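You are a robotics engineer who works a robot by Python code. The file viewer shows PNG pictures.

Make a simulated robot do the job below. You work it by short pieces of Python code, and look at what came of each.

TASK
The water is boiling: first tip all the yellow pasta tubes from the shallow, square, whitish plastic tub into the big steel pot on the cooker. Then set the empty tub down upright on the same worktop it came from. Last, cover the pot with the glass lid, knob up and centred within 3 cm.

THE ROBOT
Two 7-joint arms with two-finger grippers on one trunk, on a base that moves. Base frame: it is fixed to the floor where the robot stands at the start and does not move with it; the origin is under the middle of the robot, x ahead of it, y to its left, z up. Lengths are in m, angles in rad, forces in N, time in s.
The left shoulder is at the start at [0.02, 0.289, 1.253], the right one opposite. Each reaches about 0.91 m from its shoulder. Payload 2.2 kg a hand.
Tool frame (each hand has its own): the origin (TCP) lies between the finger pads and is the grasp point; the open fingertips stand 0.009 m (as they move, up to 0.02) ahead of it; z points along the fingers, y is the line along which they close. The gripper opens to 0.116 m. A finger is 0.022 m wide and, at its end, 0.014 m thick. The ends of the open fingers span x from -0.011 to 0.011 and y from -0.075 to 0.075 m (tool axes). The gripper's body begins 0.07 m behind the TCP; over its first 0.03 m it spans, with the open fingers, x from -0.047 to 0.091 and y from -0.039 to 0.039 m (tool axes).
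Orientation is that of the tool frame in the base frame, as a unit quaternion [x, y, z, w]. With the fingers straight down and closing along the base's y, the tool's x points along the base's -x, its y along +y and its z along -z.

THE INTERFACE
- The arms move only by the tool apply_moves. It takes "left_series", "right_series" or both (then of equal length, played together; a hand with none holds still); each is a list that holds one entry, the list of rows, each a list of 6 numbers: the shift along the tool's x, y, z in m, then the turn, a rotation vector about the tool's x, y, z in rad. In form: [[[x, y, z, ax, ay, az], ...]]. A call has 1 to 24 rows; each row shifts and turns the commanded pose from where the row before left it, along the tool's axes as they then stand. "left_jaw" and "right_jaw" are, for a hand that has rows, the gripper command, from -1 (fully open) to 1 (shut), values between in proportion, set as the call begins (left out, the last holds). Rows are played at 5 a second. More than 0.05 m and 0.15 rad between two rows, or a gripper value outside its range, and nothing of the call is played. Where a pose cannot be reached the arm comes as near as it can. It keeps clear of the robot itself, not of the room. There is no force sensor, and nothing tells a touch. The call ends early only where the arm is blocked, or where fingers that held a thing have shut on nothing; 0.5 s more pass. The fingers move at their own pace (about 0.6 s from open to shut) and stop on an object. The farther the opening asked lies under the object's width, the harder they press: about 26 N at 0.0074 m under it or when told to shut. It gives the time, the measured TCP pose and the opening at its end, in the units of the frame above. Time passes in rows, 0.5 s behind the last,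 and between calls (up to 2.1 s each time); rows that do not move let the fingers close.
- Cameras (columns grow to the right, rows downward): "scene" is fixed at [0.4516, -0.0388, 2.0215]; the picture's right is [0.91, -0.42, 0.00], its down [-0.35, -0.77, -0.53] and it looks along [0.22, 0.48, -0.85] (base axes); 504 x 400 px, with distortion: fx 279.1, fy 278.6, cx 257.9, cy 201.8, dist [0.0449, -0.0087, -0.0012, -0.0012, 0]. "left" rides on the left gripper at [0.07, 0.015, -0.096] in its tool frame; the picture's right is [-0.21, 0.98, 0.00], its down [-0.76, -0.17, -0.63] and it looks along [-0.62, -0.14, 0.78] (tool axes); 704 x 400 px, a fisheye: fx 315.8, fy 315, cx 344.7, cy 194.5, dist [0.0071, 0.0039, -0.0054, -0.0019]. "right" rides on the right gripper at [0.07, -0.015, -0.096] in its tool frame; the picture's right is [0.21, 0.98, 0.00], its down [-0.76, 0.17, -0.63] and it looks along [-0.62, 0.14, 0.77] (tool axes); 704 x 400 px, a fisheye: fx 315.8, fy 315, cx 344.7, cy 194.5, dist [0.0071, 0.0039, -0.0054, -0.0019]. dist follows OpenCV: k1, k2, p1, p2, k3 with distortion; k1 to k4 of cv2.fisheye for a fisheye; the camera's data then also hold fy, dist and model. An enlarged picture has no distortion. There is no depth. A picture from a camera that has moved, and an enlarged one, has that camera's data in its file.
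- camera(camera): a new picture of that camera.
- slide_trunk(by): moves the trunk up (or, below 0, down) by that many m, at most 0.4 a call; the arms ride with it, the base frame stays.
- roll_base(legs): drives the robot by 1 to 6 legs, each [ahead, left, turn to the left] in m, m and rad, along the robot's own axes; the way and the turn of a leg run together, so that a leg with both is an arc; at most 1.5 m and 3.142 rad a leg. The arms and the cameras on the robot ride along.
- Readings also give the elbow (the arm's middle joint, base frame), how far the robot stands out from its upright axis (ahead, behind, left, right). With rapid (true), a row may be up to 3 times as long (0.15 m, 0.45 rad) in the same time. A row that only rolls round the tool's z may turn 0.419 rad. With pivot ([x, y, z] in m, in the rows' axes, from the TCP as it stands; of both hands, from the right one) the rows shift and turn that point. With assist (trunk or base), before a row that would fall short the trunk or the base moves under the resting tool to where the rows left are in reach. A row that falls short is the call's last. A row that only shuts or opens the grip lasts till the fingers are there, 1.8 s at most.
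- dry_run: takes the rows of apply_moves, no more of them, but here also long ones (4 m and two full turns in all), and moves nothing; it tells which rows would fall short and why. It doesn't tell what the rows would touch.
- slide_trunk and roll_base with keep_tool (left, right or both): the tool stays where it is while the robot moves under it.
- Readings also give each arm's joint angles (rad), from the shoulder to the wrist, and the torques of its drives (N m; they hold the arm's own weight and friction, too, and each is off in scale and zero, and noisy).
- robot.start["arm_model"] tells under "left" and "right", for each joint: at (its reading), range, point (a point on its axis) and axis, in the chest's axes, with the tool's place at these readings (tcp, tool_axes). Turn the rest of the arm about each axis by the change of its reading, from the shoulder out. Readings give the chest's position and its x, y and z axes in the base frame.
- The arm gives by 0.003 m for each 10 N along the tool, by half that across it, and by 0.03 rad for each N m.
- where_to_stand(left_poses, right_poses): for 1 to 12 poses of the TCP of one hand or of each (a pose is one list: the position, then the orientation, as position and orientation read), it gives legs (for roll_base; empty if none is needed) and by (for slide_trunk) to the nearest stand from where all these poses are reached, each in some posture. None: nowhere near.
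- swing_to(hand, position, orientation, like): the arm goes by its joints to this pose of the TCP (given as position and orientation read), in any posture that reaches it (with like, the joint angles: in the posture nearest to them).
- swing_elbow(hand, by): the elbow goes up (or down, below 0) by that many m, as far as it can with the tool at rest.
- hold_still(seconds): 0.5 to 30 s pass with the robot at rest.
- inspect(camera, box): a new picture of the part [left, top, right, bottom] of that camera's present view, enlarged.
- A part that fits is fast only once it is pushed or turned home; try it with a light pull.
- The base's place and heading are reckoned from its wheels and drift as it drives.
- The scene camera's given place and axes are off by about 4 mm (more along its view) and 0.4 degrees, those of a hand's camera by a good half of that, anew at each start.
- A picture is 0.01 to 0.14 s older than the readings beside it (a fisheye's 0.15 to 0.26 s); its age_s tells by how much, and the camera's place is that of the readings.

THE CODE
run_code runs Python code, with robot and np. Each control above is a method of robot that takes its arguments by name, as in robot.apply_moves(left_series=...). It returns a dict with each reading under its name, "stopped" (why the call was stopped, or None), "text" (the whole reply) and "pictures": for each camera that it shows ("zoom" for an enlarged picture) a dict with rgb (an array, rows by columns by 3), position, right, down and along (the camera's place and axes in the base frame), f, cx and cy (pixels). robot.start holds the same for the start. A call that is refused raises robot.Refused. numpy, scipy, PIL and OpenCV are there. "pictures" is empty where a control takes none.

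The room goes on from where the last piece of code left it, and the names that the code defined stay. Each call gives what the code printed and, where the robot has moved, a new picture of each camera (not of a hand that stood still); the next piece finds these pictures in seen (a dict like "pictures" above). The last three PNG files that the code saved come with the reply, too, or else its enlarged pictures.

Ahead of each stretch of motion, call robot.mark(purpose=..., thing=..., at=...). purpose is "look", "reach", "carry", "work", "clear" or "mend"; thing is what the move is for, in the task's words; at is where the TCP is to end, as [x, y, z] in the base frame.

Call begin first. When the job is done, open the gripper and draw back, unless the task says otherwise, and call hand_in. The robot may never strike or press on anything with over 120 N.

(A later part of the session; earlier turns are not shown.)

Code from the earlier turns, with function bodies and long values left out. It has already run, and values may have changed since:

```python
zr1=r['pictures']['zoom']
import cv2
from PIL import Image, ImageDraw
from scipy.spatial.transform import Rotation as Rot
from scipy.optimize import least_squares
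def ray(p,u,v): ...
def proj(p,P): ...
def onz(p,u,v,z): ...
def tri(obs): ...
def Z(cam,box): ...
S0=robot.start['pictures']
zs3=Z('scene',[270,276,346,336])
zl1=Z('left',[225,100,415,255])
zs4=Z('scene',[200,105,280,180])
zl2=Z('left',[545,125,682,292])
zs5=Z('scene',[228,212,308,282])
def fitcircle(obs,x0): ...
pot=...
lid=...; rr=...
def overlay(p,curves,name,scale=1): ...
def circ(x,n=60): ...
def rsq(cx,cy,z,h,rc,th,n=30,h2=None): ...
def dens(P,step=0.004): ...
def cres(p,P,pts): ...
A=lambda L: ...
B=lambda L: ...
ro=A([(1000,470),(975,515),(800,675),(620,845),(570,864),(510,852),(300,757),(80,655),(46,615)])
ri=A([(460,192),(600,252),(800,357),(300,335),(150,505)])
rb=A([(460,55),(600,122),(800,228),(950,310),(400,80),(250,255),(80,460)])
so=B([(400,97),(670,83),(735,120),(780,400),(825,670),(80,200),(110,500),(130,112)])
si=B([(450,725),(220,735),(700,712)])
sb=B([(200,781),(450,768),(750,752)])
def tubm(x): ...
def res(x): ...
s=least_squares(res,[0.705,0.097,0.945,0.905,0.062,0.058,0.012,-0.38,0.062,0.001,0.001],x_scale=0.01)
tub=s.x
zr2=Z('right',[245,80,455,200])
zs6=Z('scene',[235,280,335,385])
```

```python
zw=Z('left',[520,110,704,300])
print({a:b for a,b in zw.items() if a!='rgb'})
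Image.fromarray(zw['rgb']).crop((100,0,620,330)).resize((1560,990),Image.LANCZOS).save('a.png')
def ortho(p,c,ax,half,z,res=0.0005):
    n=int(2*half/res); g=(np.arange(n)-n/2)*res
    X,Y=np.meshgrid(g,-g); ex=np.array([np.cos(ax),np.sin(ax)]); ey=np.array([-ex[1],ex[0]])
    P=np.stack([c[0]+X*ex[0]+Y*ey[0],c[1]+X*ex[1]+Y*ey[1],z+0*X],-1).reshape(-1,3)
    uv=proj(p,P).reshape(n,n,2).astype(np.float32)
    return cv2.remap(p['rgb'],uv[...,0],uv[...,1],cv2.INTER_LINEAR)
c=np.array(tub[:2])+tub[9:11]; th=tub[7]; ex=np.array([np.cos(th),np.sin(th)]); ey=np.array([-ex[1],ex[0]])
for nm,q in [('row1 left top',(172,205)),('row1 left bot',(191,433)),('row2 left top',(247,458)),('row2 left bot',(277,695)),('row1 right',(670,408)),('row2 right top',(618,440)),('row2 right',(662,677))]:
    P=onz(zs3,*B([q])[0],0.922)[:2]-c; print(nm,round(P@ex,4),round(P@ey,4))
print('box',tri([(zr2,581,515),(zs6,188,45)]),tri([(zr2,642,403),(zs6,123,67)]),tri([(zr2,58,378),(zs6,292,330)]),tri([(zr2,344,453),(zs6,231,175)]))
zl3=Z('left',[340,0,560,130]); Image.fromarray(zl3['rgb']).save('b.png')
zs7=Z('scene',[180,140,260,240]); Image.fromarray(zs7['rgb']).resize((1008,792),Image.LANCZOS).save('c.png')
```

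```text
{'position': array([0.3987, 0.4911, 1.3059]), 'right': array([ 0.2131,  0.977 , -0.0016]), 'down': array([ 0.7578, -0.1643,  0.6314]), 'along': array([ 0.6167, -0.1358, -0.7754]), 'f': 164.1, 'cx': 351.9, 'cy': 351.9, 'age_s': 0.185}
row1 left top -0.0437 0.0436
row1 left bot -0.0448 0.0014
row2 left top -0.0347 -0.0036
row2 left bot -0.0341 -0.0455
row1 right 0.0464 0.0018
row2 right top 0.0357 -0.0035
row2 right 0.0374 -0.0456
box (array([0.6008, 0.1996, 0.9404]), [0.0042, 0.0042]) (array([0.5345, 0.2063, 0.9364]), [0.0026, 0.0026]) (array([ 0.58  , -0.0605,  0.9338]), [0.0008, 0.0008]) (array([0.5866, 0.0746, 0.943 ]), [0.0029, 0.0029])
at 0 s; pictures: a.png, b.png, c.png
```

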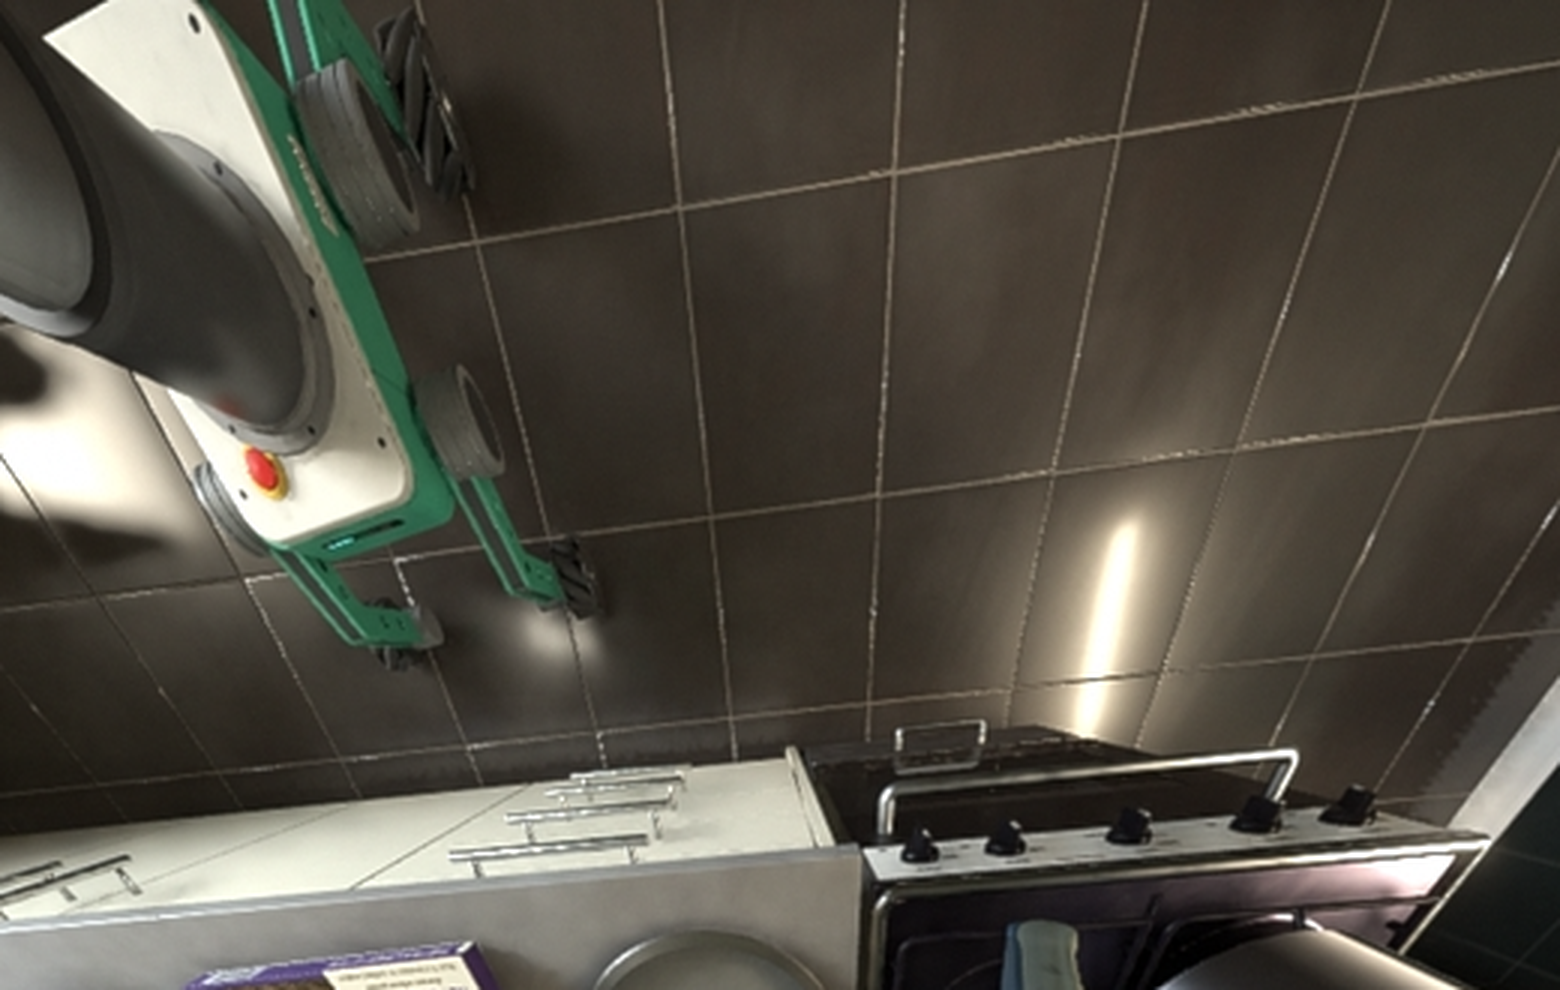

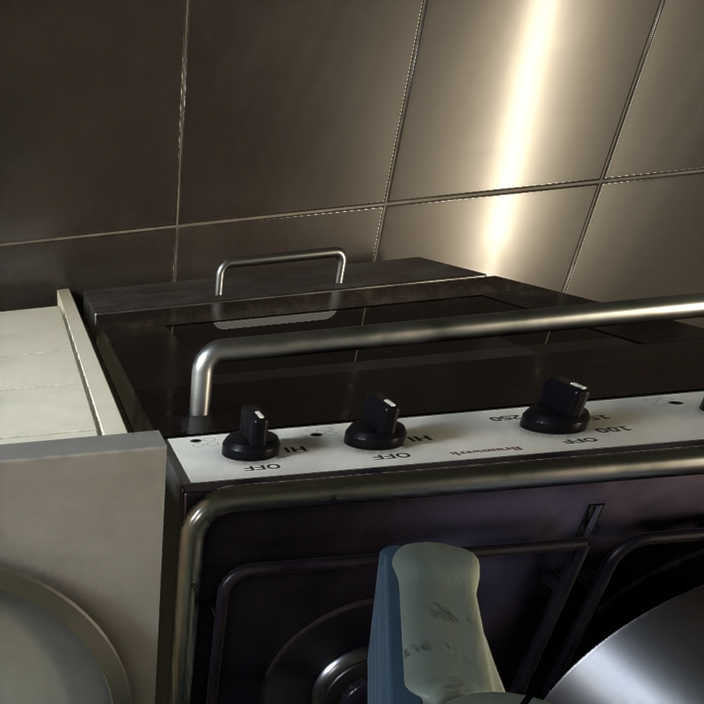

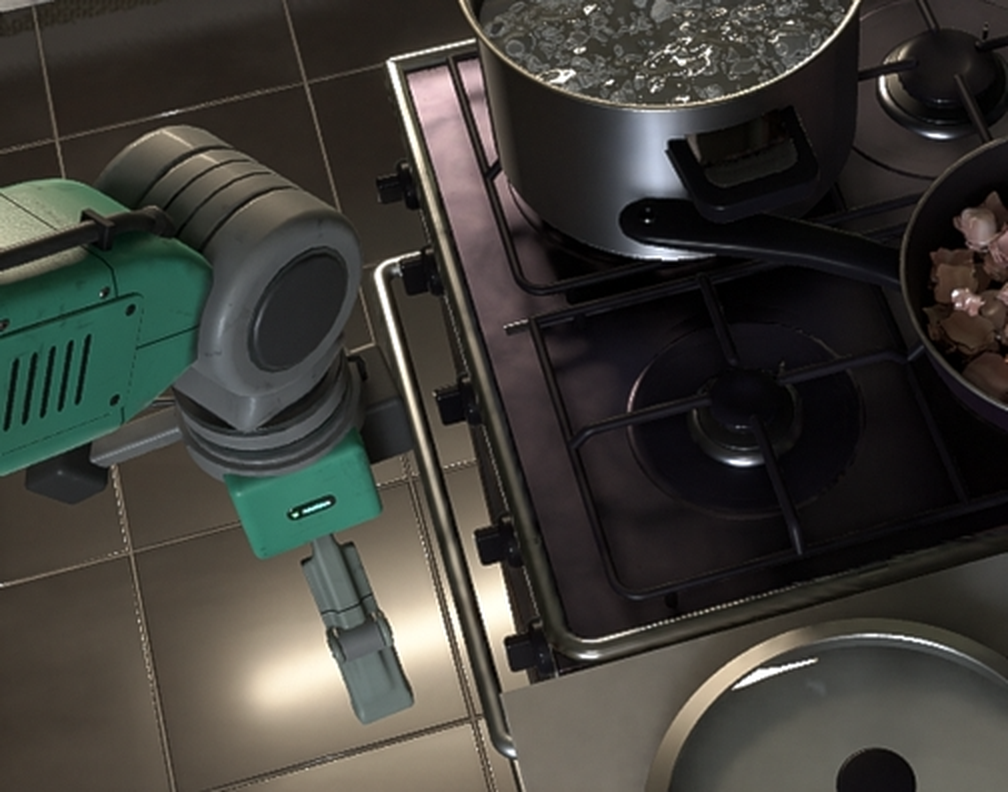

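```python
W=lambda u,v:(u/3+100,v/3)
print('wheels',onz(zw,*W(585,619),0.07),onz(zw,*W(400,670),0.07))
e1=onz(zw,*W(0,937),0.908);e2=onz(zw,*W(860,853),0.908);print('edge',e1,e2,np.degrees(np.arctan2(*(e2-e1)[:2])))
psi=-np.radians(8.0); N=np.array([np.cos(psi),np.sin(psi),0]);T=np.array([-N[1],N[0],0])
nt=lambda P:np.array([P@N,P@T,P[2]])
print('edge nt',nt(e1),nt(e2))
for z in (0.1,0.15,0.2,0.25): print('drawer handle',nt(onz(zl3,222,260,z)),nt(onz(zl3,342,247,z)))
X=tri([(zl3,205,352),(zs7,250,374)]);print('oven handle',X,nt(X[0]))
for z in (0.2,0.3): print('cab handle',nt(onz(zw,*W(572,775),z)),nt(onz(zw,*W(690,765),z)))
print('pot',nt(pot[:3]),'lid',nt(lid[:3]),'tub',nt(tub[:3]))
print('pan handle end',tri([(zs4,243,327),(zl2,55,302)]),'pot handle',tri([(zs4,258,281),(zl2,98,355)]))
AM=robot.start['arm_model']
def fk(side,q,pts=False):
    m=AM[side];R=np.eye(3);t=np.zeros(3);Ps=[];Ax=[]
    for i in range(7):
        a=np.array(m['axis'][i]);a=a/np.linalg.norm(a);p=np.array(m['point'][i])
        Ps.append(R@p+t);Ax.append(R@a)
        Ri=Rot.from_rotvec(a*(q[i]-m['at'][i])).as_matrix()
        t=R@(p-Ri@p)+t;R=R@Ri
    P=R@np.array(m['tcp'])+t;Rt=R@np.array(m['tool_axes']).T
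    return (P,Rt,np.array(Ps),np.array(Ax)) if pts else (P,Rt)
for q4 in (0.035,0.2,0.4,0.6,0.8,1.0):
    q=list(AM['right']['at']);q[3]=q4;_,_,Ps,_=fk('right',q,True);print(q4,np.linalg.norm(Ps[5]-Ps[1]))
```

```text
wheels [0.2789 0.1867 0.07  ] [ 0.2711 -0.2033  0.07  ]
edge [ 0.4447 -0.1953  0.908 ] [0.5331 0.5444 0.908 ] 6.817715220455585
edge nt [ 0.4675 -0.1315  0.908 ] [0.4521 0.6133 0.908 ]
drawer handle [0.4618 0.8252 0.1   ] [0.459  0.9898 0.1   ]
drawer handle [0.4562 0.8135 0.15  ] [0.4536 0.9713 0.15  ]
drawer handle [0.4506 0.8017 0.2   ] [0.4481 0.9527 0.2   ]
drawer handle [0.445 0.79  0.25 ] [0.4426 0.9341 0.25  ]
oven handle (array([0.5323, 0.6006, 0.7325]), [0.0024, 0.0024]) [0.4435 0.6688 0.7325]
cab handle [0.4831 0.1636 0.2   ] [0.4835 0.3993 0.2   ]
cab handle [0.4689 0.1978 0.3   ] [0.4693 0.4122 0.3   ]
pot [0.655  0.9878 1.0648] lid [0.628  0.4745 0.9154] tub [0.691  0.1998 0.9419]
pan handle end (array([0.7167, 0.7602, 0.9957]), [0.0, 0.0]) pot handle (array([0.7402, 0.7758, 1.0279]), [0.0014, 0.0014])
0.035 0.7009914251157674
0.2 0.702757582724767
0.4 0.6985007643015698
0.6 0.687276004491057
0.8 0.669196021470668
1.0 0.6444424552624971
at 0 s; pictures: none, as the robot has not moved
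```

```python
for a,b in [((0,608),(1560,408)),((0,790),(1560,632)),((370,260),(1560,63))]:
    d=onz(zw,*W(*b),0)-onz(zw,*W(*a),0);print('tile',np.degrees(np.arctan2(d[0],d[1])))
psi=-np.radians(7.0); N=np.array([np.cos(psi),np.sin(psi),0]);T=np.array([-N[1],N[0],0])
print(nt(e1),nt(e2),nt(X[0]),nt(onz(zl3,342,247,0.2)),'pot',nt(pot[:3]),'lid',nt(lid[:3]),'tub',nt(tub[:3]))
Rz=lambda a:Rot.from_euler('z',a).as_matrix(); Ry=lambda a:Rot.from_euler('y',a).as_matrix(); Rx=lambda a:Rot.from_euler('x',a).as_matrix()
DOWN=np.diag([-1.,1,-1]); rad=np.radians
def ik(side,q,P,R,base,h=psi,zc=1.252):
    Pc=Rz(-h)@(P-np.array([base[0],base[1],zc]))-np.array([0.005,0.004,0]);Rc=Rz(-h)@R
    q=np.array(q,float);lim=np.array(AM[side]['range'])
    for it in range(60):
        p,r,Ps,Ax=fk(side,q,True)
        e=np.r_[Pc-p,0.3*Rot.from_matrix(Rc@r.T).as_rotvec()]
        if np.linalg.norm(e)<2e-4:break
        J=np.vstack([np.cross(Ax,p-Ps).T,0.3*Ax.T])
        w=np.clip(np.minimum(q-lim[:,0],lim[:,1]-q)/0.4,0.05,1)
        dq=w*(J.T@np.linalg.solve((J*w)@J.T+1e-4*np.eye(6),e))
        q=np.clip(q+dq*min(1,0.2/np.abs(dq).max()),lim[:,0],lim[:,1])
    wb=lambda v:Rz(h)@(v+np.array([0.005,0.004,0]))+np.array([base[0],base[1],zc])
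    return q,np.linalg.norm(e),wb(Ps[3]),wb(Ps[5])
def interp(a,b,n):
    rv=Rot.from_matrix(b[1]@a[1].T).as_rotvec()
    return [(a[0]+(b[0]-a[0])*s,Rot.from_rotvec(rv*s).as_matrix()@a[1]) for s in np.linspace(0,1,n+1)[1:]]
def sim(side,q,keys,base,names=None):
    p,r=fk(side,q);cur=(Rz(psi)@(p+np.array([0.005,0.004,0]))+np.array([base[0],base[1],1.252]),Rz(psi)@r)
    for i,k in enumerate(keys):
        em=0
        for P,R in interp(cur,k,10): q,e,el,wr=ik(side,q,P,R,base);em=max(em,e)
        cur=k;print(names[i] if names else i,k[0].round(3),q.round(2),round(em,3),'el',el.round(2),'wr',wr.round(3))
    return q
Rg=Rz(np.pi/2)@DOWN; Pg=np.array([-0.062,-0.022,-0.005])  # tool in tub frame
def tool_from_tub(c,Rt): return c+Rt@Pg,Rt@Rg
def pourpose(az,th,s,zl,potc=None):
    potc=pot if potc is None else potc
    Rt=Rz(az)@Ry(th);lip=np.array([potc[0]+s*np.cos(az),potc[1]+s*np.sin(az),potc[2]+zl])
    return tool_from_tub(lip-Rt@np.array([0.063,0,0]),Rt)
B1=0.10*N+0.10*T; B2=0.11*N+0.89*T
g=tool_from_tub(tub[:3],Rz(tub[7]));up=np.array([0,0,1.])
for az in (-100,-125):
    print('az',az);az=rad(az)
    q=sim('right',AM['right']['at'],[(g[0]+0.1*up,g[1]),g,(B1+0.45*N-0.1*T+1.17*up,Rz(az)@Rg)],B1)
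    ks=[pourpose(az,rad(t),s,z) for t,s,z in [(0,0.07,0.08),(20,0.02,0.07),(45,-0.03,0.05),(70,-0.04,0.03),(95,-0.04,0.03),(120,-0.03,0.04)]]
    q=sim('right',q,ks+[(np.array([0.65,0.55,1.2]),Rz(rad(-70))@Ry(rad(40))@Rg),(g[0]+0.1*up,g[1]),g,(np.array([0.687,0.383,0.96]),Rz(rad(0))@DOWN),(np.array([0.786,0.887,1.11]),Rz(rad(20))@DOWN)],B2)
```

```text
tile 7.3470724375573635
tile 7.52986739827905
tile 7.301420929240935
[ 0.4651 -0.1396  0.908 ] [0.4628 0.6053 0.908 ] [0.4551 0.661  0.7325] [0.4646 0.9447 0.2   ] pot [0.6721 0.9763 1.0648] lid [0.6362 0.4635 0.9154] tub [0.6943 0.1878 0.9419]
az -100
0 [0.646 0.105 1.037] [ 2.   -0.28  0.8   1.11 -0.7  -1.09 -0.32] 0.0 el [ 0.43 -0.12  1.38] wr [0.646 0.105 1.245]
1 [0.646 0.105 0.937] [ 1.82 -0.32  0.72  1.05 -0.78 -0.98 -0.3 ] 0.0 el [ 0.44 -0.11  1.31] wr [0.646 0.105 1.145]
2 [ 0.546 -0.067  1.17 ] [ 2.64 -0.02  0.52  1.8  -0.29 -0.92  0.71] 0.0 el [ 0.3  -0.2   1.56] wr [ 0.546 -0.067  1.378]
0 [0.774 0.945 1.14 ] [ 1.91 -0.4   1.14  0.65 -0.93 -1.51  1.01] 0.0 el [0.53 0.71 1.35] wr [0.774 0.945 1.348]
1 [0.782 0.989 1.173] [ 1.95 -0.29  1.21  0.8  -0.81 -1.21  1.02] 0.0 el [0.54 0.67 1.37] wr [0.769 0.919 1.368]
2 [0.786 1.011 1.2  ] [ 1.88 -0.09  1.34  1.08 -0.77 -0.8   0.99] 0.0 el [0.55 0.6  1.36] wr [0.76  0.866 1.347]
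3 [0.78  0.977 1.211] [ 1.65  0.18  1.53  1.38 -0.76 -0.46  0.79] 0.0 el [0.56 0.5  1.28] wr [0.746 0.785 1.282]
4 [0.77  0.924 1.22 ] [ 1.2   0.3   1.95  1.52 -0.68 -0.43  0.37] 0.0 el [0.53 0.46 1.13] wr [0.734 0.721 1.202]
5 [0.76  0.863 1.216] [ 0.78  0.2   2.37  1.51 -0.51 -0.66 -0.06] 0.0 el [0.47 0.5  1.01] wr [0.728 0.686 1.112]
6 [0.65 0.55 1.2 ] [ 1.47  0.92  2.    1.62 -0.93 -1.71  0.39] 0.0 el [0.41 0.28 1.24] wr [0.696 0.425 1.359]
7 [0.646 0.105 1.037] [ 1.35  1.14  1.92  0.95 -1.74 -1.65 -1.52] 0.0 el [0.34 0.24 1.22] wr [0.646 0.105 1.245]
8 [0.646 0.105 0.937] [ 1.18  1.1   1.9   0.88 -1.7  -1.45 -1.55] 0.0 el [0.35 0.25 1.19] wr [0.646 0.105 1.145]
9 [0.687 0.383 0.96 ] [ 1.16  1.01  1.91  1.61 -1.78 -1.57  0.44] 0.0 el [0.37 0.27 1.17] wr [0.687 0.383 1.168]
10 [0.786 0.887 1.11 ] [ 1.55 -0.2   1.85  0.87 -1.77 -1.78  0.58] 0.0 el [0.56 0.64 1.26] wr [0.786 0.887 1.318]
az -125
0 [0.646 0.105 1.037] [ 2.   -0.28  0.8   1.11 -0.7  -1.09 -0.32] 0.0 el [ 0.43 -0.12  1.38] wr [0.646 0.105 1.245]
1 [0.646 0.105 0.937] [ 1.82 -0.32  0.72  1.05 -0.78 -0.98 -0.3 ] 0.0 el [ 0.44 -0.11  1.31] wr [0.646 0.105 1.145]
2 [ 0.546 -0.067  1.17 ] [ 2.68 -0.09  0.45  1.8  -0.16 -0.9   1.04] 0.0 el [ 0.29 -0.18  1.56] wr [ 0.546 -0.067  1.378]
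0 [0.8   0.945 1.14 ] [ 1.74 -0.4   1.57  0.38 -1.44 -1.68  1.35] 0.058 el [0.54 0.71 1.31] wr [0.821 0.894 1.352]
1 [0.825 0.981 1.173] [ 1.76 -0.33  1.61  0.65 -1.41 -1.36  1.48] 0.05 el [0.55 0.69 1.32] wr [0.784 0.923 1.368]
2 [0.838 1.    1.2  ] [ 1.71 -0.09  1.64  1.08 -1.57 -0.91  1.7 ] 0.0 el [0.56 0.6  1.3 ] wr [0.754 0.879 1.347]
3 [0.818 0.971 1.211] [ 1.57  0.17  1.65  1.51 -2.1  -0.5   2.13] 0.0 el [0.56 0.51 1.26] wr [0.706 0.811 1.282]
4 [0.788 0.928 1.22 ] [ 1.1   0.27  1.99  1.74 -2.72 -0.32  2.26] 0.0 el [0.52 0.47 1.1 ] wr [0.669 0.758 1.202]
5 [0.752 0.877 1.216] [ 0.7   0.23  2.26  1.78 -2.82  0.09  2.  ] 0.0 el [0.44 0.49 0.99] wr [0.649 0.729 1.112]
6 [0.65 0.55 1.2 ] [ 2.56  0.33  0.07  1.62 -2.86  1.33  2.49] 0.0 el [0.4  0.44 1.52] wr [0.696 0.425 1.359]
7 [0.646 0.105 1.037] [ 2.07  0.52 -0.54  0.95 -2.86  1.08  1.  ] 0.0 el [0.46 0.35 1.38] wr [0.646 0.105 1.245]
8 [0.646 0.105 0.937] [ 1.86  0.58 -0.41  0.88 -2.86  0.96  1.01] 0.0 el [0.47 0.34 1.31] wr [0.646 0.105 1.145]
9 [0.687 0.383 0.96 ] [ 2.16  0.09 -0.29  1.61 -2.79  0.59  2.49] 0.0 el [0.51 0.5  1.43] wr [0.687 0.383 1.168]
10 [0.786 0.887 1.11 ] [ 2.24 -0.4   0.14  0.96 -2.86  1.17  3.  ] 0.108 el [0.5  0.69 1.44] wr [0.815 0.774 1.354]
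at 0 s; pictures: none, as the robot has not moved
```

```python
psi=-np.radians(7.3); N=np.array([np.cos(psi),np.sin(psi),0]);T=np.array([-N[1],N[0],0])
robot.mark(purpose='reach',thing='plastic tub with the pasta tubes',at=[0.646,0.105,0.937])
last=robot.roll_base(legs=[[0.106,0.0935,float(psi)]])
print(last['text'])
zr3=Z('right',[270,70,470,250])
Image.fromarray(zr3['rgb']).save('a.png')
```

```text
time: 2.0
left_position: [0.6324, 0.5043, 1.2109]
left_orientation: [0.063, 0.998, -0.003, -0.001]
left_width: 0.1145
left_joint angles: [2.712, 0.07, -0.454, 1.698, 0.148, -1.03, -0.518]
left_joint torques: [15.09, -7.16, -1.42, -7.34, 0.29, 0.07, 0.15]
left_elbow: [0.3471, 0.3893, 1.5705]
right_position: [0.5109, 0.0706, 1.234]
right_orientation: [0.063, 0.998, -0.002, -0.001]
right_width: 0.1142
right_joint angles: [2.723, -0.175, 0.768, 1.623, -0.192, -1.105, 0.855]
right_joint torques: [13.98, 8.94, 0.92, -7.81, -0.03, 0.04, -0.09]
right_elbow: [0.269, -0.1386, 1.57]
trunk travel left (down, up): [-0.396, 0.094]
robot x, y, heading: [0.111, 0.0877, -0.128]
stands out: [0.523, 0.298, 0.555, 0.35]
chest position: [0.1144, 0.0913, 1.2518]
chest axes: [[0.992, -0.1266, -0.0031], [0.1265, 0.992, -0.0041], [0.0036, 0.0036, 1.0]]
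at 2 s; pictures: scene, right, left, a.png
```

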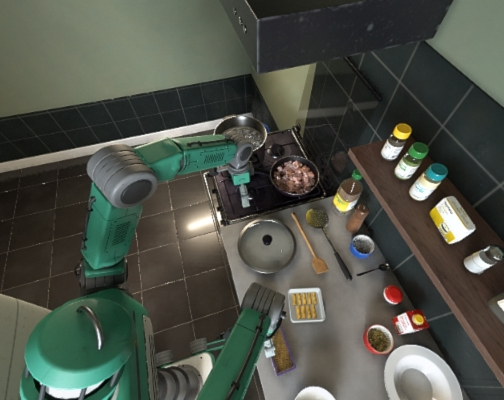

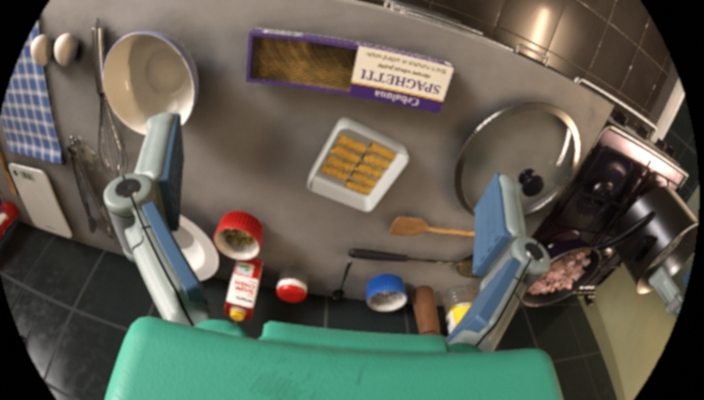

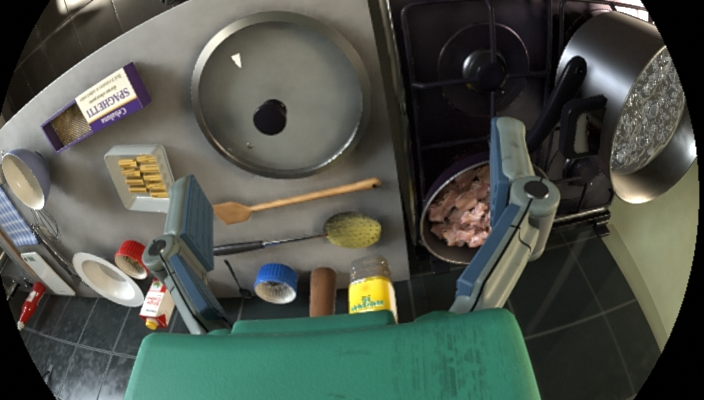

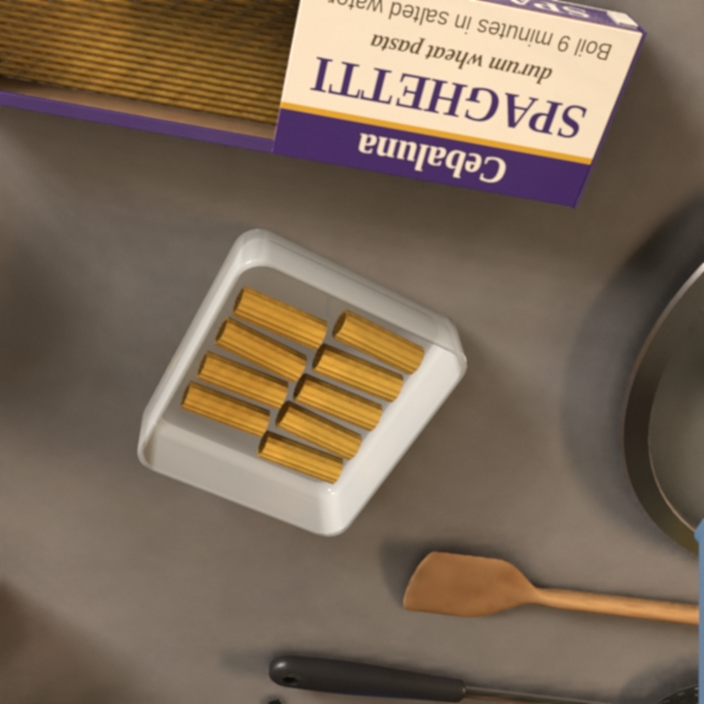

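```python
zl4=Z('left',[180,0,380,190]); zl5=Z('left',[90,125,190,225])
def pose(r,side='right'): return np.array(r[side+'_position'],float),Rot.from_quat(r[side+'_orientation']).as_matrix()
def torows(cur,poses):
    rows=[]
    for P,R in poses:
        rows.append([float(v) for v in np.r_[cur[1].T@(P-cur[0]),Rot.from_matrix(cur[1].T@R).as_rotvec()]]);cur=(P,R)
    return rows
def timed(f,vmax=0.04,wmax=0.13,ramp=3,ease_in=True,ease_out=True):
    # f: s in [0,1] -> pose ; samples with eased speed
    ss=np.linspace(0,1,301);ps=[f(s) for s in ss]
    c=np.r_[0,np.cumsum([max(np.linalg.norm(b[0]-a[0])/vmax,Rot.from_matrix(a[1].T@b[1]).magnitude()/wmax,1e-9) for a,b in zip(ps,ps[1:])])]
    n=1
    while True:
        i=np.arange(n);v=np.ones(n)
        if ease_in:v=np.minimum(v,(i+1)/ramp)
        if ease_out:v=np.minimum(v,(n-i)/ramp)
        if v.sum()>=c[-1]:break
        n+=1
    return [f(np.interp(t,c,ss)) for t in np.cumsum(v)/v.sum()*c[-1]]
def bez(pts,s):
    pts=[np.array(p,float) for p in pts]
    while len(pts)>1: pts=[a+(b-a)*s for a,b in zip(pts,pts[1:])]
    return pts[0]
def sstep(s,a=0,b=1):
    t=np.clip((s-a)/(b-a),0,1);return t*t*(3-2*t)
def slerp(Ra,Rb,s): return Rot.from_rotvec(Rot.from_matrix(Rb@Ra.T).as_rotvec()*s).as_matrix()@Ra
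jawv=lambda w:float(np.clip(1-2*w/0.116,-1,1))
def play(poses,jaw=None,side='right'):
    global last
    rows=torows(pose(last,side),poses)
    for i in range(0,len(rows),24):
        kw={side+'_series':[rows[i:i+24]]}
        if jaw is not None: kw[side+'_jaw']=jaw
        last=robot.apply_moves(**kw)
        if last['stopped']: print('STOPPED',last['stopped']);break
    return last
def dry(poses,side='right'):
    r=robot.dry_run(**{side+'_series':[torows(pose(last,side),poses)]});return r['text']
def show(side='right'):
    print('\n'.join(l for l in last['text'].split('\n') if not l.startswith('left' if side=='right' else 'right')))
cur=pose(last); g=tool_from_tub(tub[:3],Rz(tub[7])); pre=g[0]+0.06*up
ps=timed(lambda s:(bez([cur[0],pre+0.12*up,pre],s),slerp(cur[1],g[1],min(1,s/0.9))))
print(len(ps),dry(ps+[g]))
overlay(zr3,[dens(c) for c in tubm(tub)],'a.png');overlay(zl5,[dens(c) for c in tubm(tub)],'b.png');overlay(zl4,[circ(lid)],'c.png')
```

```text
13 every row is in reach
at 2 s; pictures: scene, a.png, b.png, c.png
```

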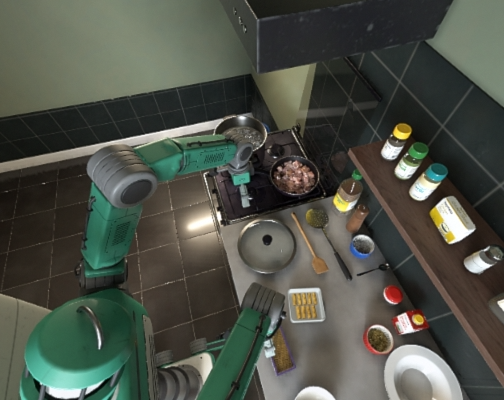

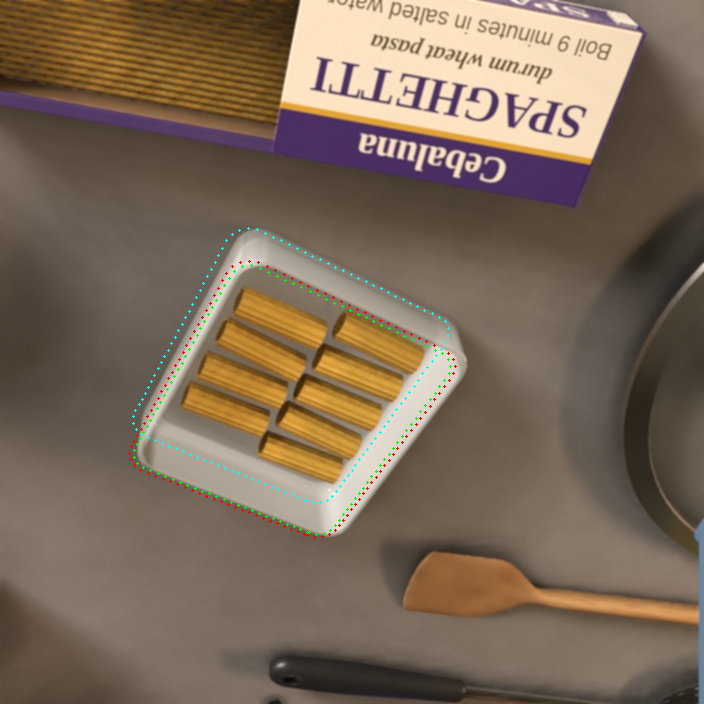

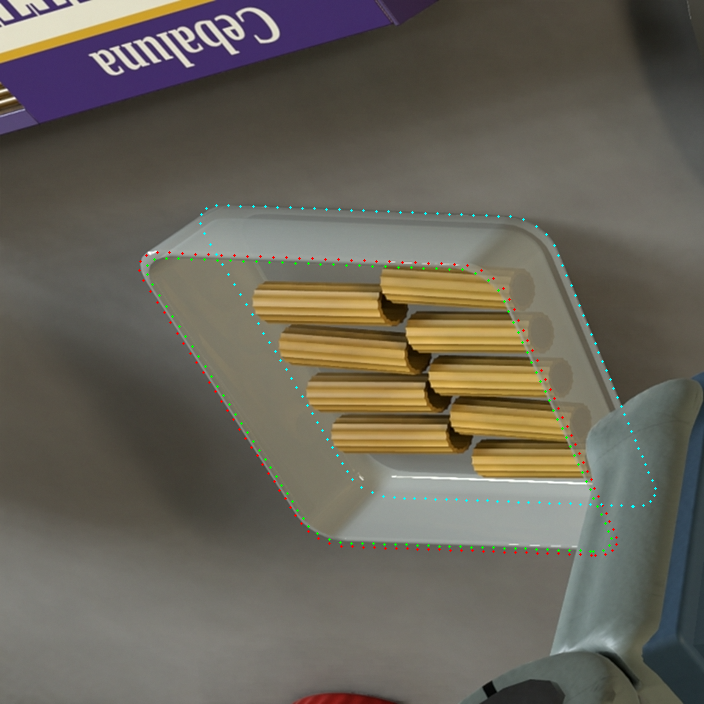

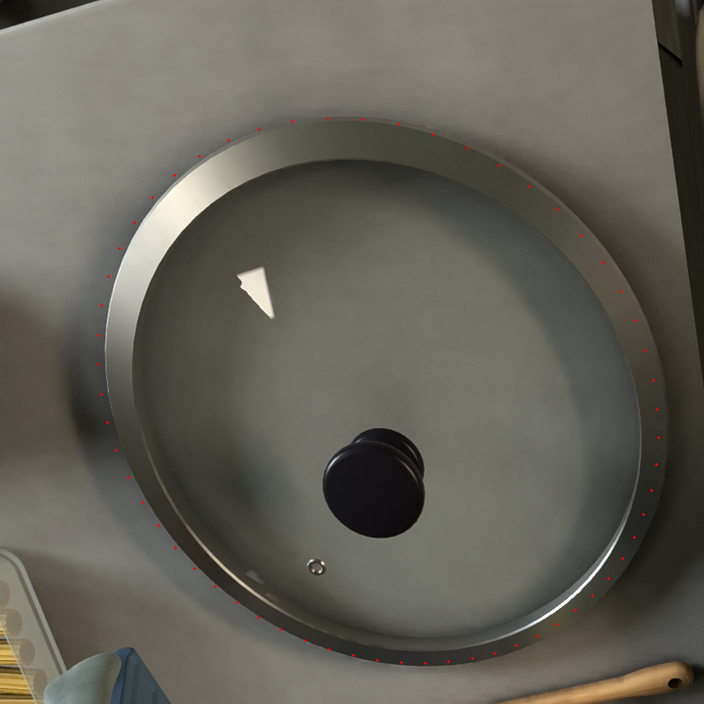

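```python
tub1=tub.copy();tub1[1]+=0.003
g=tool_from_tub(tub1[:3],Rz(tub1[7])); pre=g[0]+0.055*up
ps=timed(lambda s:(bez([cur[0],pre+0.12*up,pre],s),slerp(cur[1],g[1],min(1,s/0.9))))
robot.mark(purpose='reach',thing='plastic tub with the pasta tubes',at=[float(v) for v in g[0]])
play(ps,jawv(0.018));show();print(pre,Rot.from_matrix(g[1]).as_quat())
zr4=Z('right',[170,90,430,330])
overlay(zr4,[dens(c) for c in tubm(tub1)],'a.png',2)
```

```text
time: 5.5
right_position: [0.6453, 0.1036, 0.9929]
right_orientation: [-0.558, 0.83, 0.001, 0.0]
right_width: 0.0167
right_joint angles: [1.943, -0.291, 0.775, 1.117, -0.738, -1.03, -0.3]
right_joint torques: [21.42, 3.45, 4.51, -5.81, 0.07, -0.01, -0.08]
right_elbow: [0.4337, -0.114, 1.3574]
right joints allow a turn about the tool's z of: [1.047, -2.793]
trunk travel left (down, up): [-0.396, 0.094]
robot x, y, heading: [0.111, 0.0877, -0.128]
stands out: [0.584, 0.297, 0.553, 0.357]
chest position: [0.1164, 0.0916, 1.2527]
chest axes: [[0.9919, -0.1266, -0.0043], [0.1265, 0.992, -0.0027], [0.0046, 0.0021, 1.0]]
[0.6463 0.1076 0.9919] [-0.5591  0.8291  0.      0.    ]
at 6 s; pictures: scene, right, a.png
```

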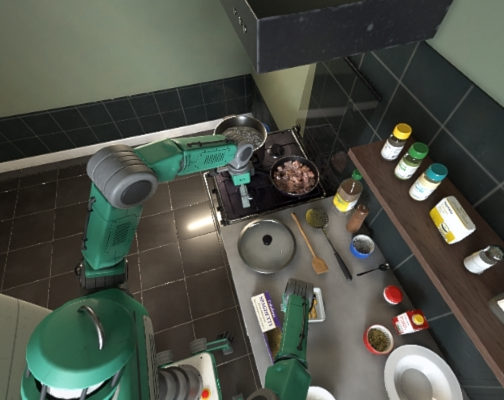

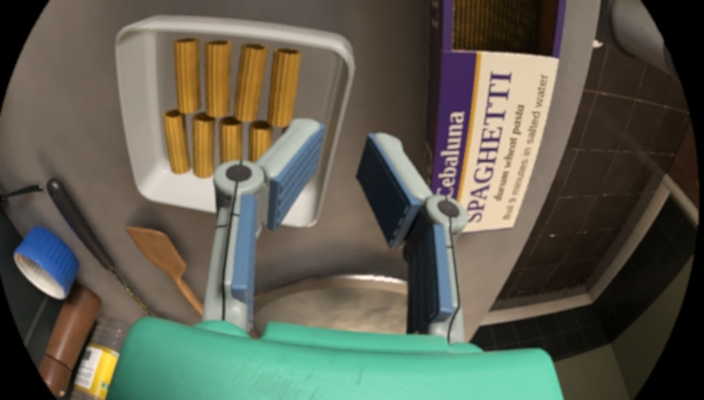

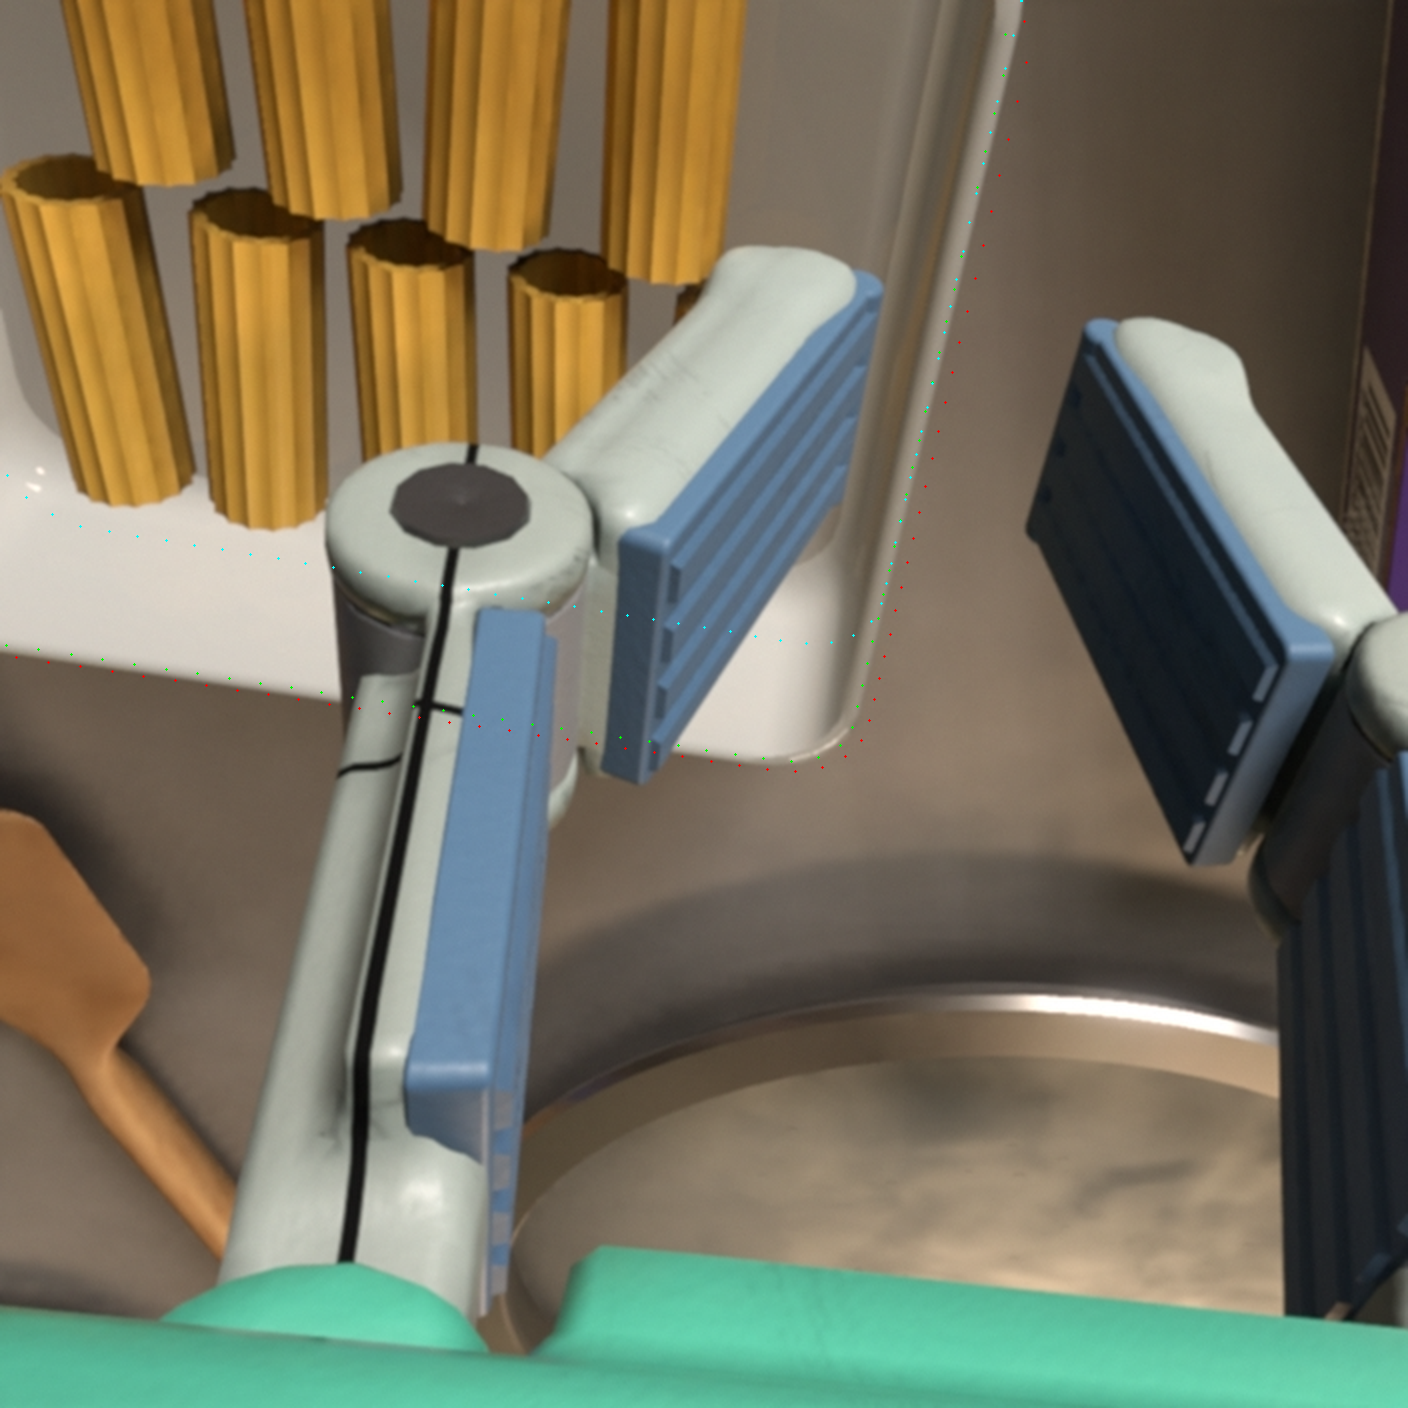

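```python
zr5=Z('right',[105,5,375,240])
overlay(zr5,[dens(c) for c in tubm(tub1)],'a.png',2)
print({a:b for a,b in zr5.items() if a!='rgb'})
```

```text
{'position': array([0.6333, 0.0342, 1.0894]), 'right': array([-0.9859,  0.1674,  0.0037]), 'down': array([0.1321, 0.764 , 0.6316]), 'along': array([ 0.1029,  0.6231, -0.7753]), 'f': 568.0, 'cx': 641.7, 'cy': 554.9, 'age_s': 0.24}
at 6 s; pictures: a.png
```

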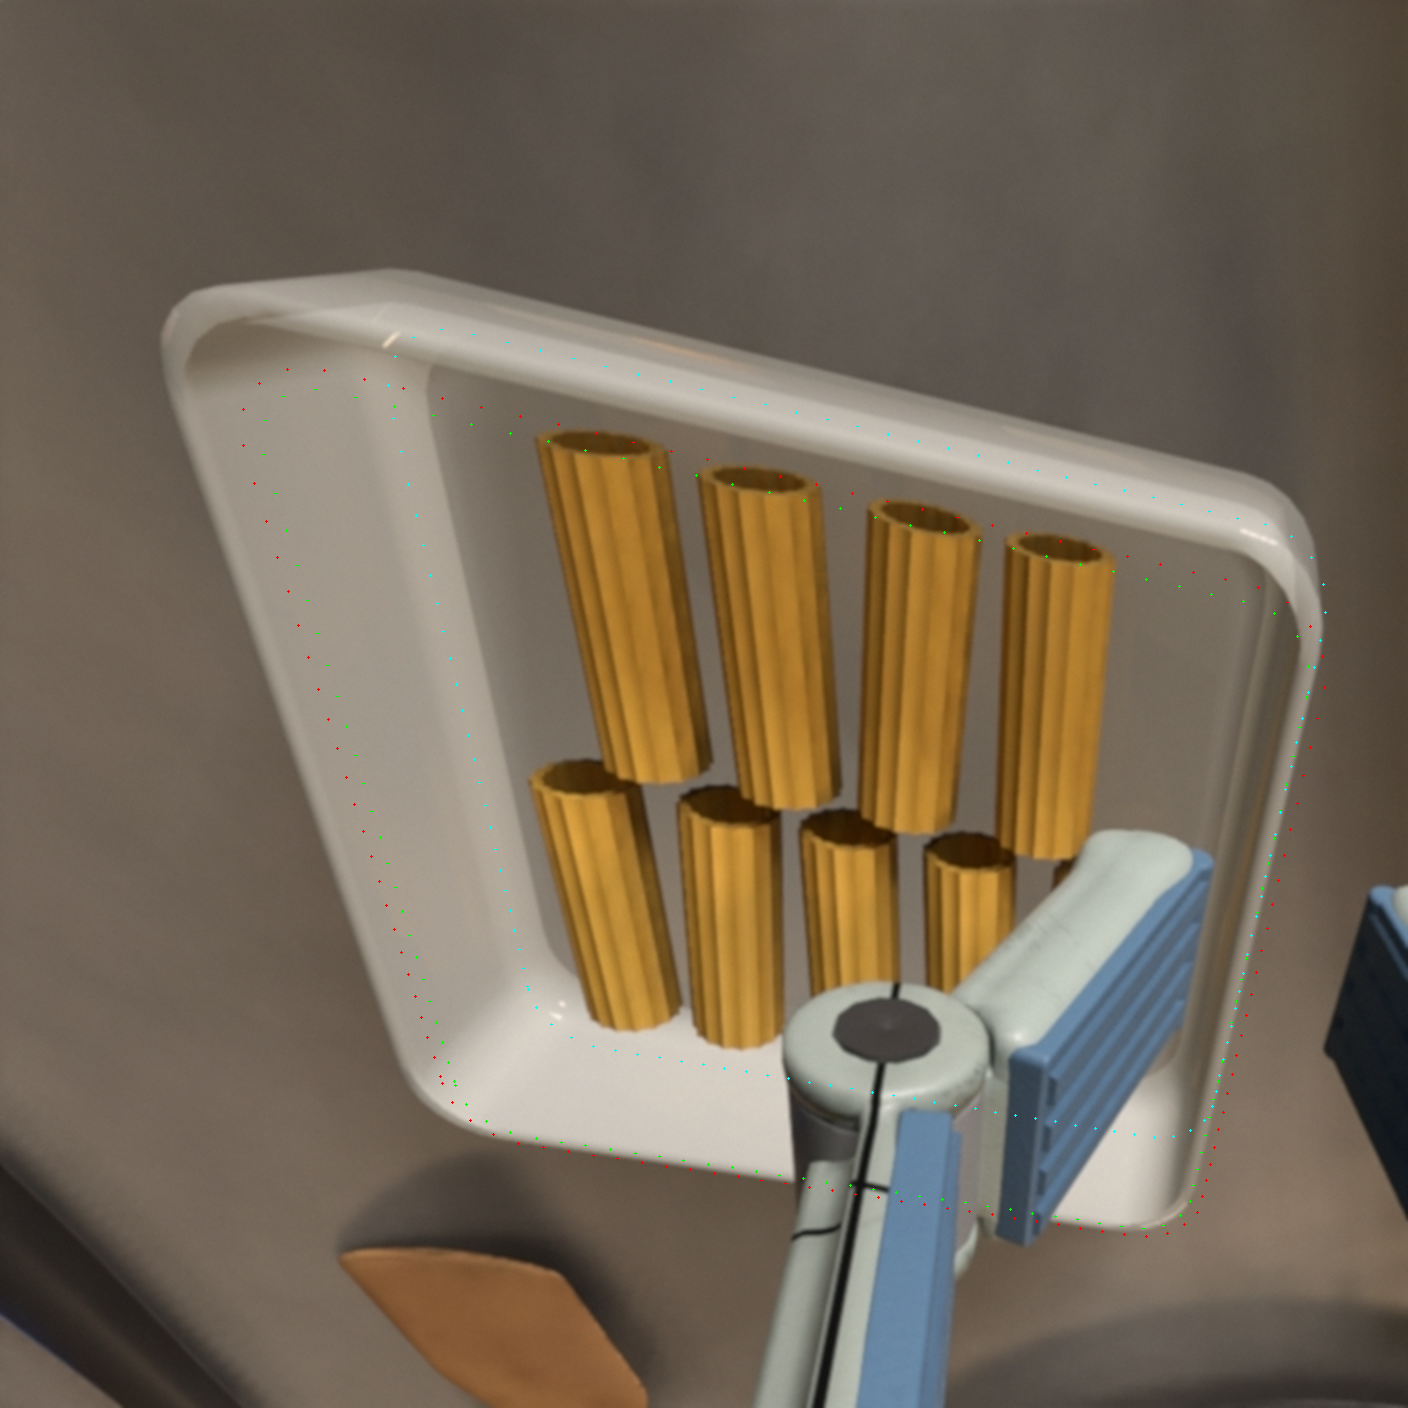

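```python
H=lambda L:[(u/2-0.25,v/2-0.25) for u,v in L]
o5=H([(161,345),(200,480),(300,775),(400,1065),(440,1117),(500,1139),(700,1166),(1120,1228),(1175,1217),(1205,1160),(1260,900),(1323,630)])
i5=H([(500,375),(800,449),(1100,522),(1230,557)])
b5=H([(400,268),(700,340),(1000,413),(1240,472)])
o3=[(467,360),(458,381),(400,461),(350,527),(330,536),(305,530),(220,497),(150,469),(138,452)]
b3=[(257,228),(300,245),(400,293),(445,316)]
ol=[(141,265),(200,365),(280,490),(305,526),(335,540),(450,544),(560,548)]
bl=[(215,207),(350,212),(500,218),(560,250),(600,355)]
def res(x):
    o,i,b=tubm(x)
    return np.array(cres(zr5,o,o5)+cres(zr5,i,i5)+cres(zr5,b,b5)+cres(zr3,o,o3)+cres(zr3,b,b3)+[0.2*v for v in cres(zl5,o,ol)+cres(zl5,b,bl)])
s=least_squares(res,tub1[:9],x_scale=0.01);tub2=s.x;print(tub2,s.fun.round(1))
for a,b in [((1060,550),(240,298)),((600,443),(186,394)),((585,777),(263,441)),((970,850),(319,355))]:
    print(tri([(zr5,*H([a])[0]),(zr3,*b)]))
print('spat',tri([(zr5,*H([(340,1255)])[0]),(zr3,403,605)]),tri([(zr5,*H([(556,1272)])[0]),(zr3,433,552)]))
Pn,Rn=pose(last);print('tcp in tub',Rz(-tub2[7])@(Pn-tub2[:3]))
# fingertip in tool frame
for uv,y in [((1212,858),-0.0084),((1374,890),0.0084)]:
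    o,d=ray(zr5,*H([uv])[0]);o=Rn.T@(o-Pn);d=Rn.T@d;print('tip',o+d*(0.011-o[0])/d[0])
overlay(zr5,[dens(c) for c in tubm(tub2)],'a.png',1);overlay(zr3,[dens(c) for c in tubm(tub2)],'b.png',1);overlay(zl5,[dens(c) for c in tubm(tub2)],'c.png',1)
```

```text
[ 0.7163  0.1026  0.9374  0.9158  0.0667  0.0699  0.0091 -0.378   0.0607] [  3.    3.4   3.8   3.4   0.3   1.4   0.3   0.7  -3.4   0.5  -1.3  -0.2
   4.6   2.   -0.1  -2.7   0.4   0.2  -0.4  -1.2   1.4   0.8   2.7   2.5
  -7.4  -9.5  -9.9 -11.  -11.6  -0.7   2.4   1.9   0.5   0.7   1.5   1.8
   1.5  -1.3  -2.4  -2.2  -0.6  -0.7  -0.8  -2.5  -3.1]
(array([0.6751, 0.0738, 0.8996]), [0.0026, 0.0026])
(array([0.7538, 0.0502, 0.8687]), [0.0023, 0.0023])
(array([0.7738, 0.0965, 0.8848]), [0.0017, 0.0017])
(array([0.7052, 0.1178, 0.8983]), [0.0003, 0.0003])
spat (array([0.8792, 0.1899, 0.9022]), [0.004, 0.004]) (array([0.8283, 0.1985, 0.9075]), [0.003, 0.003])
tcp in tub [-0.0664 -0.0253  0.0555]
tip [ 0.011  -0.0099  0.0182]
tip [0.011  0.0086 0.0184]
at 6 s; pictures: a.png, b.png, c.png
```

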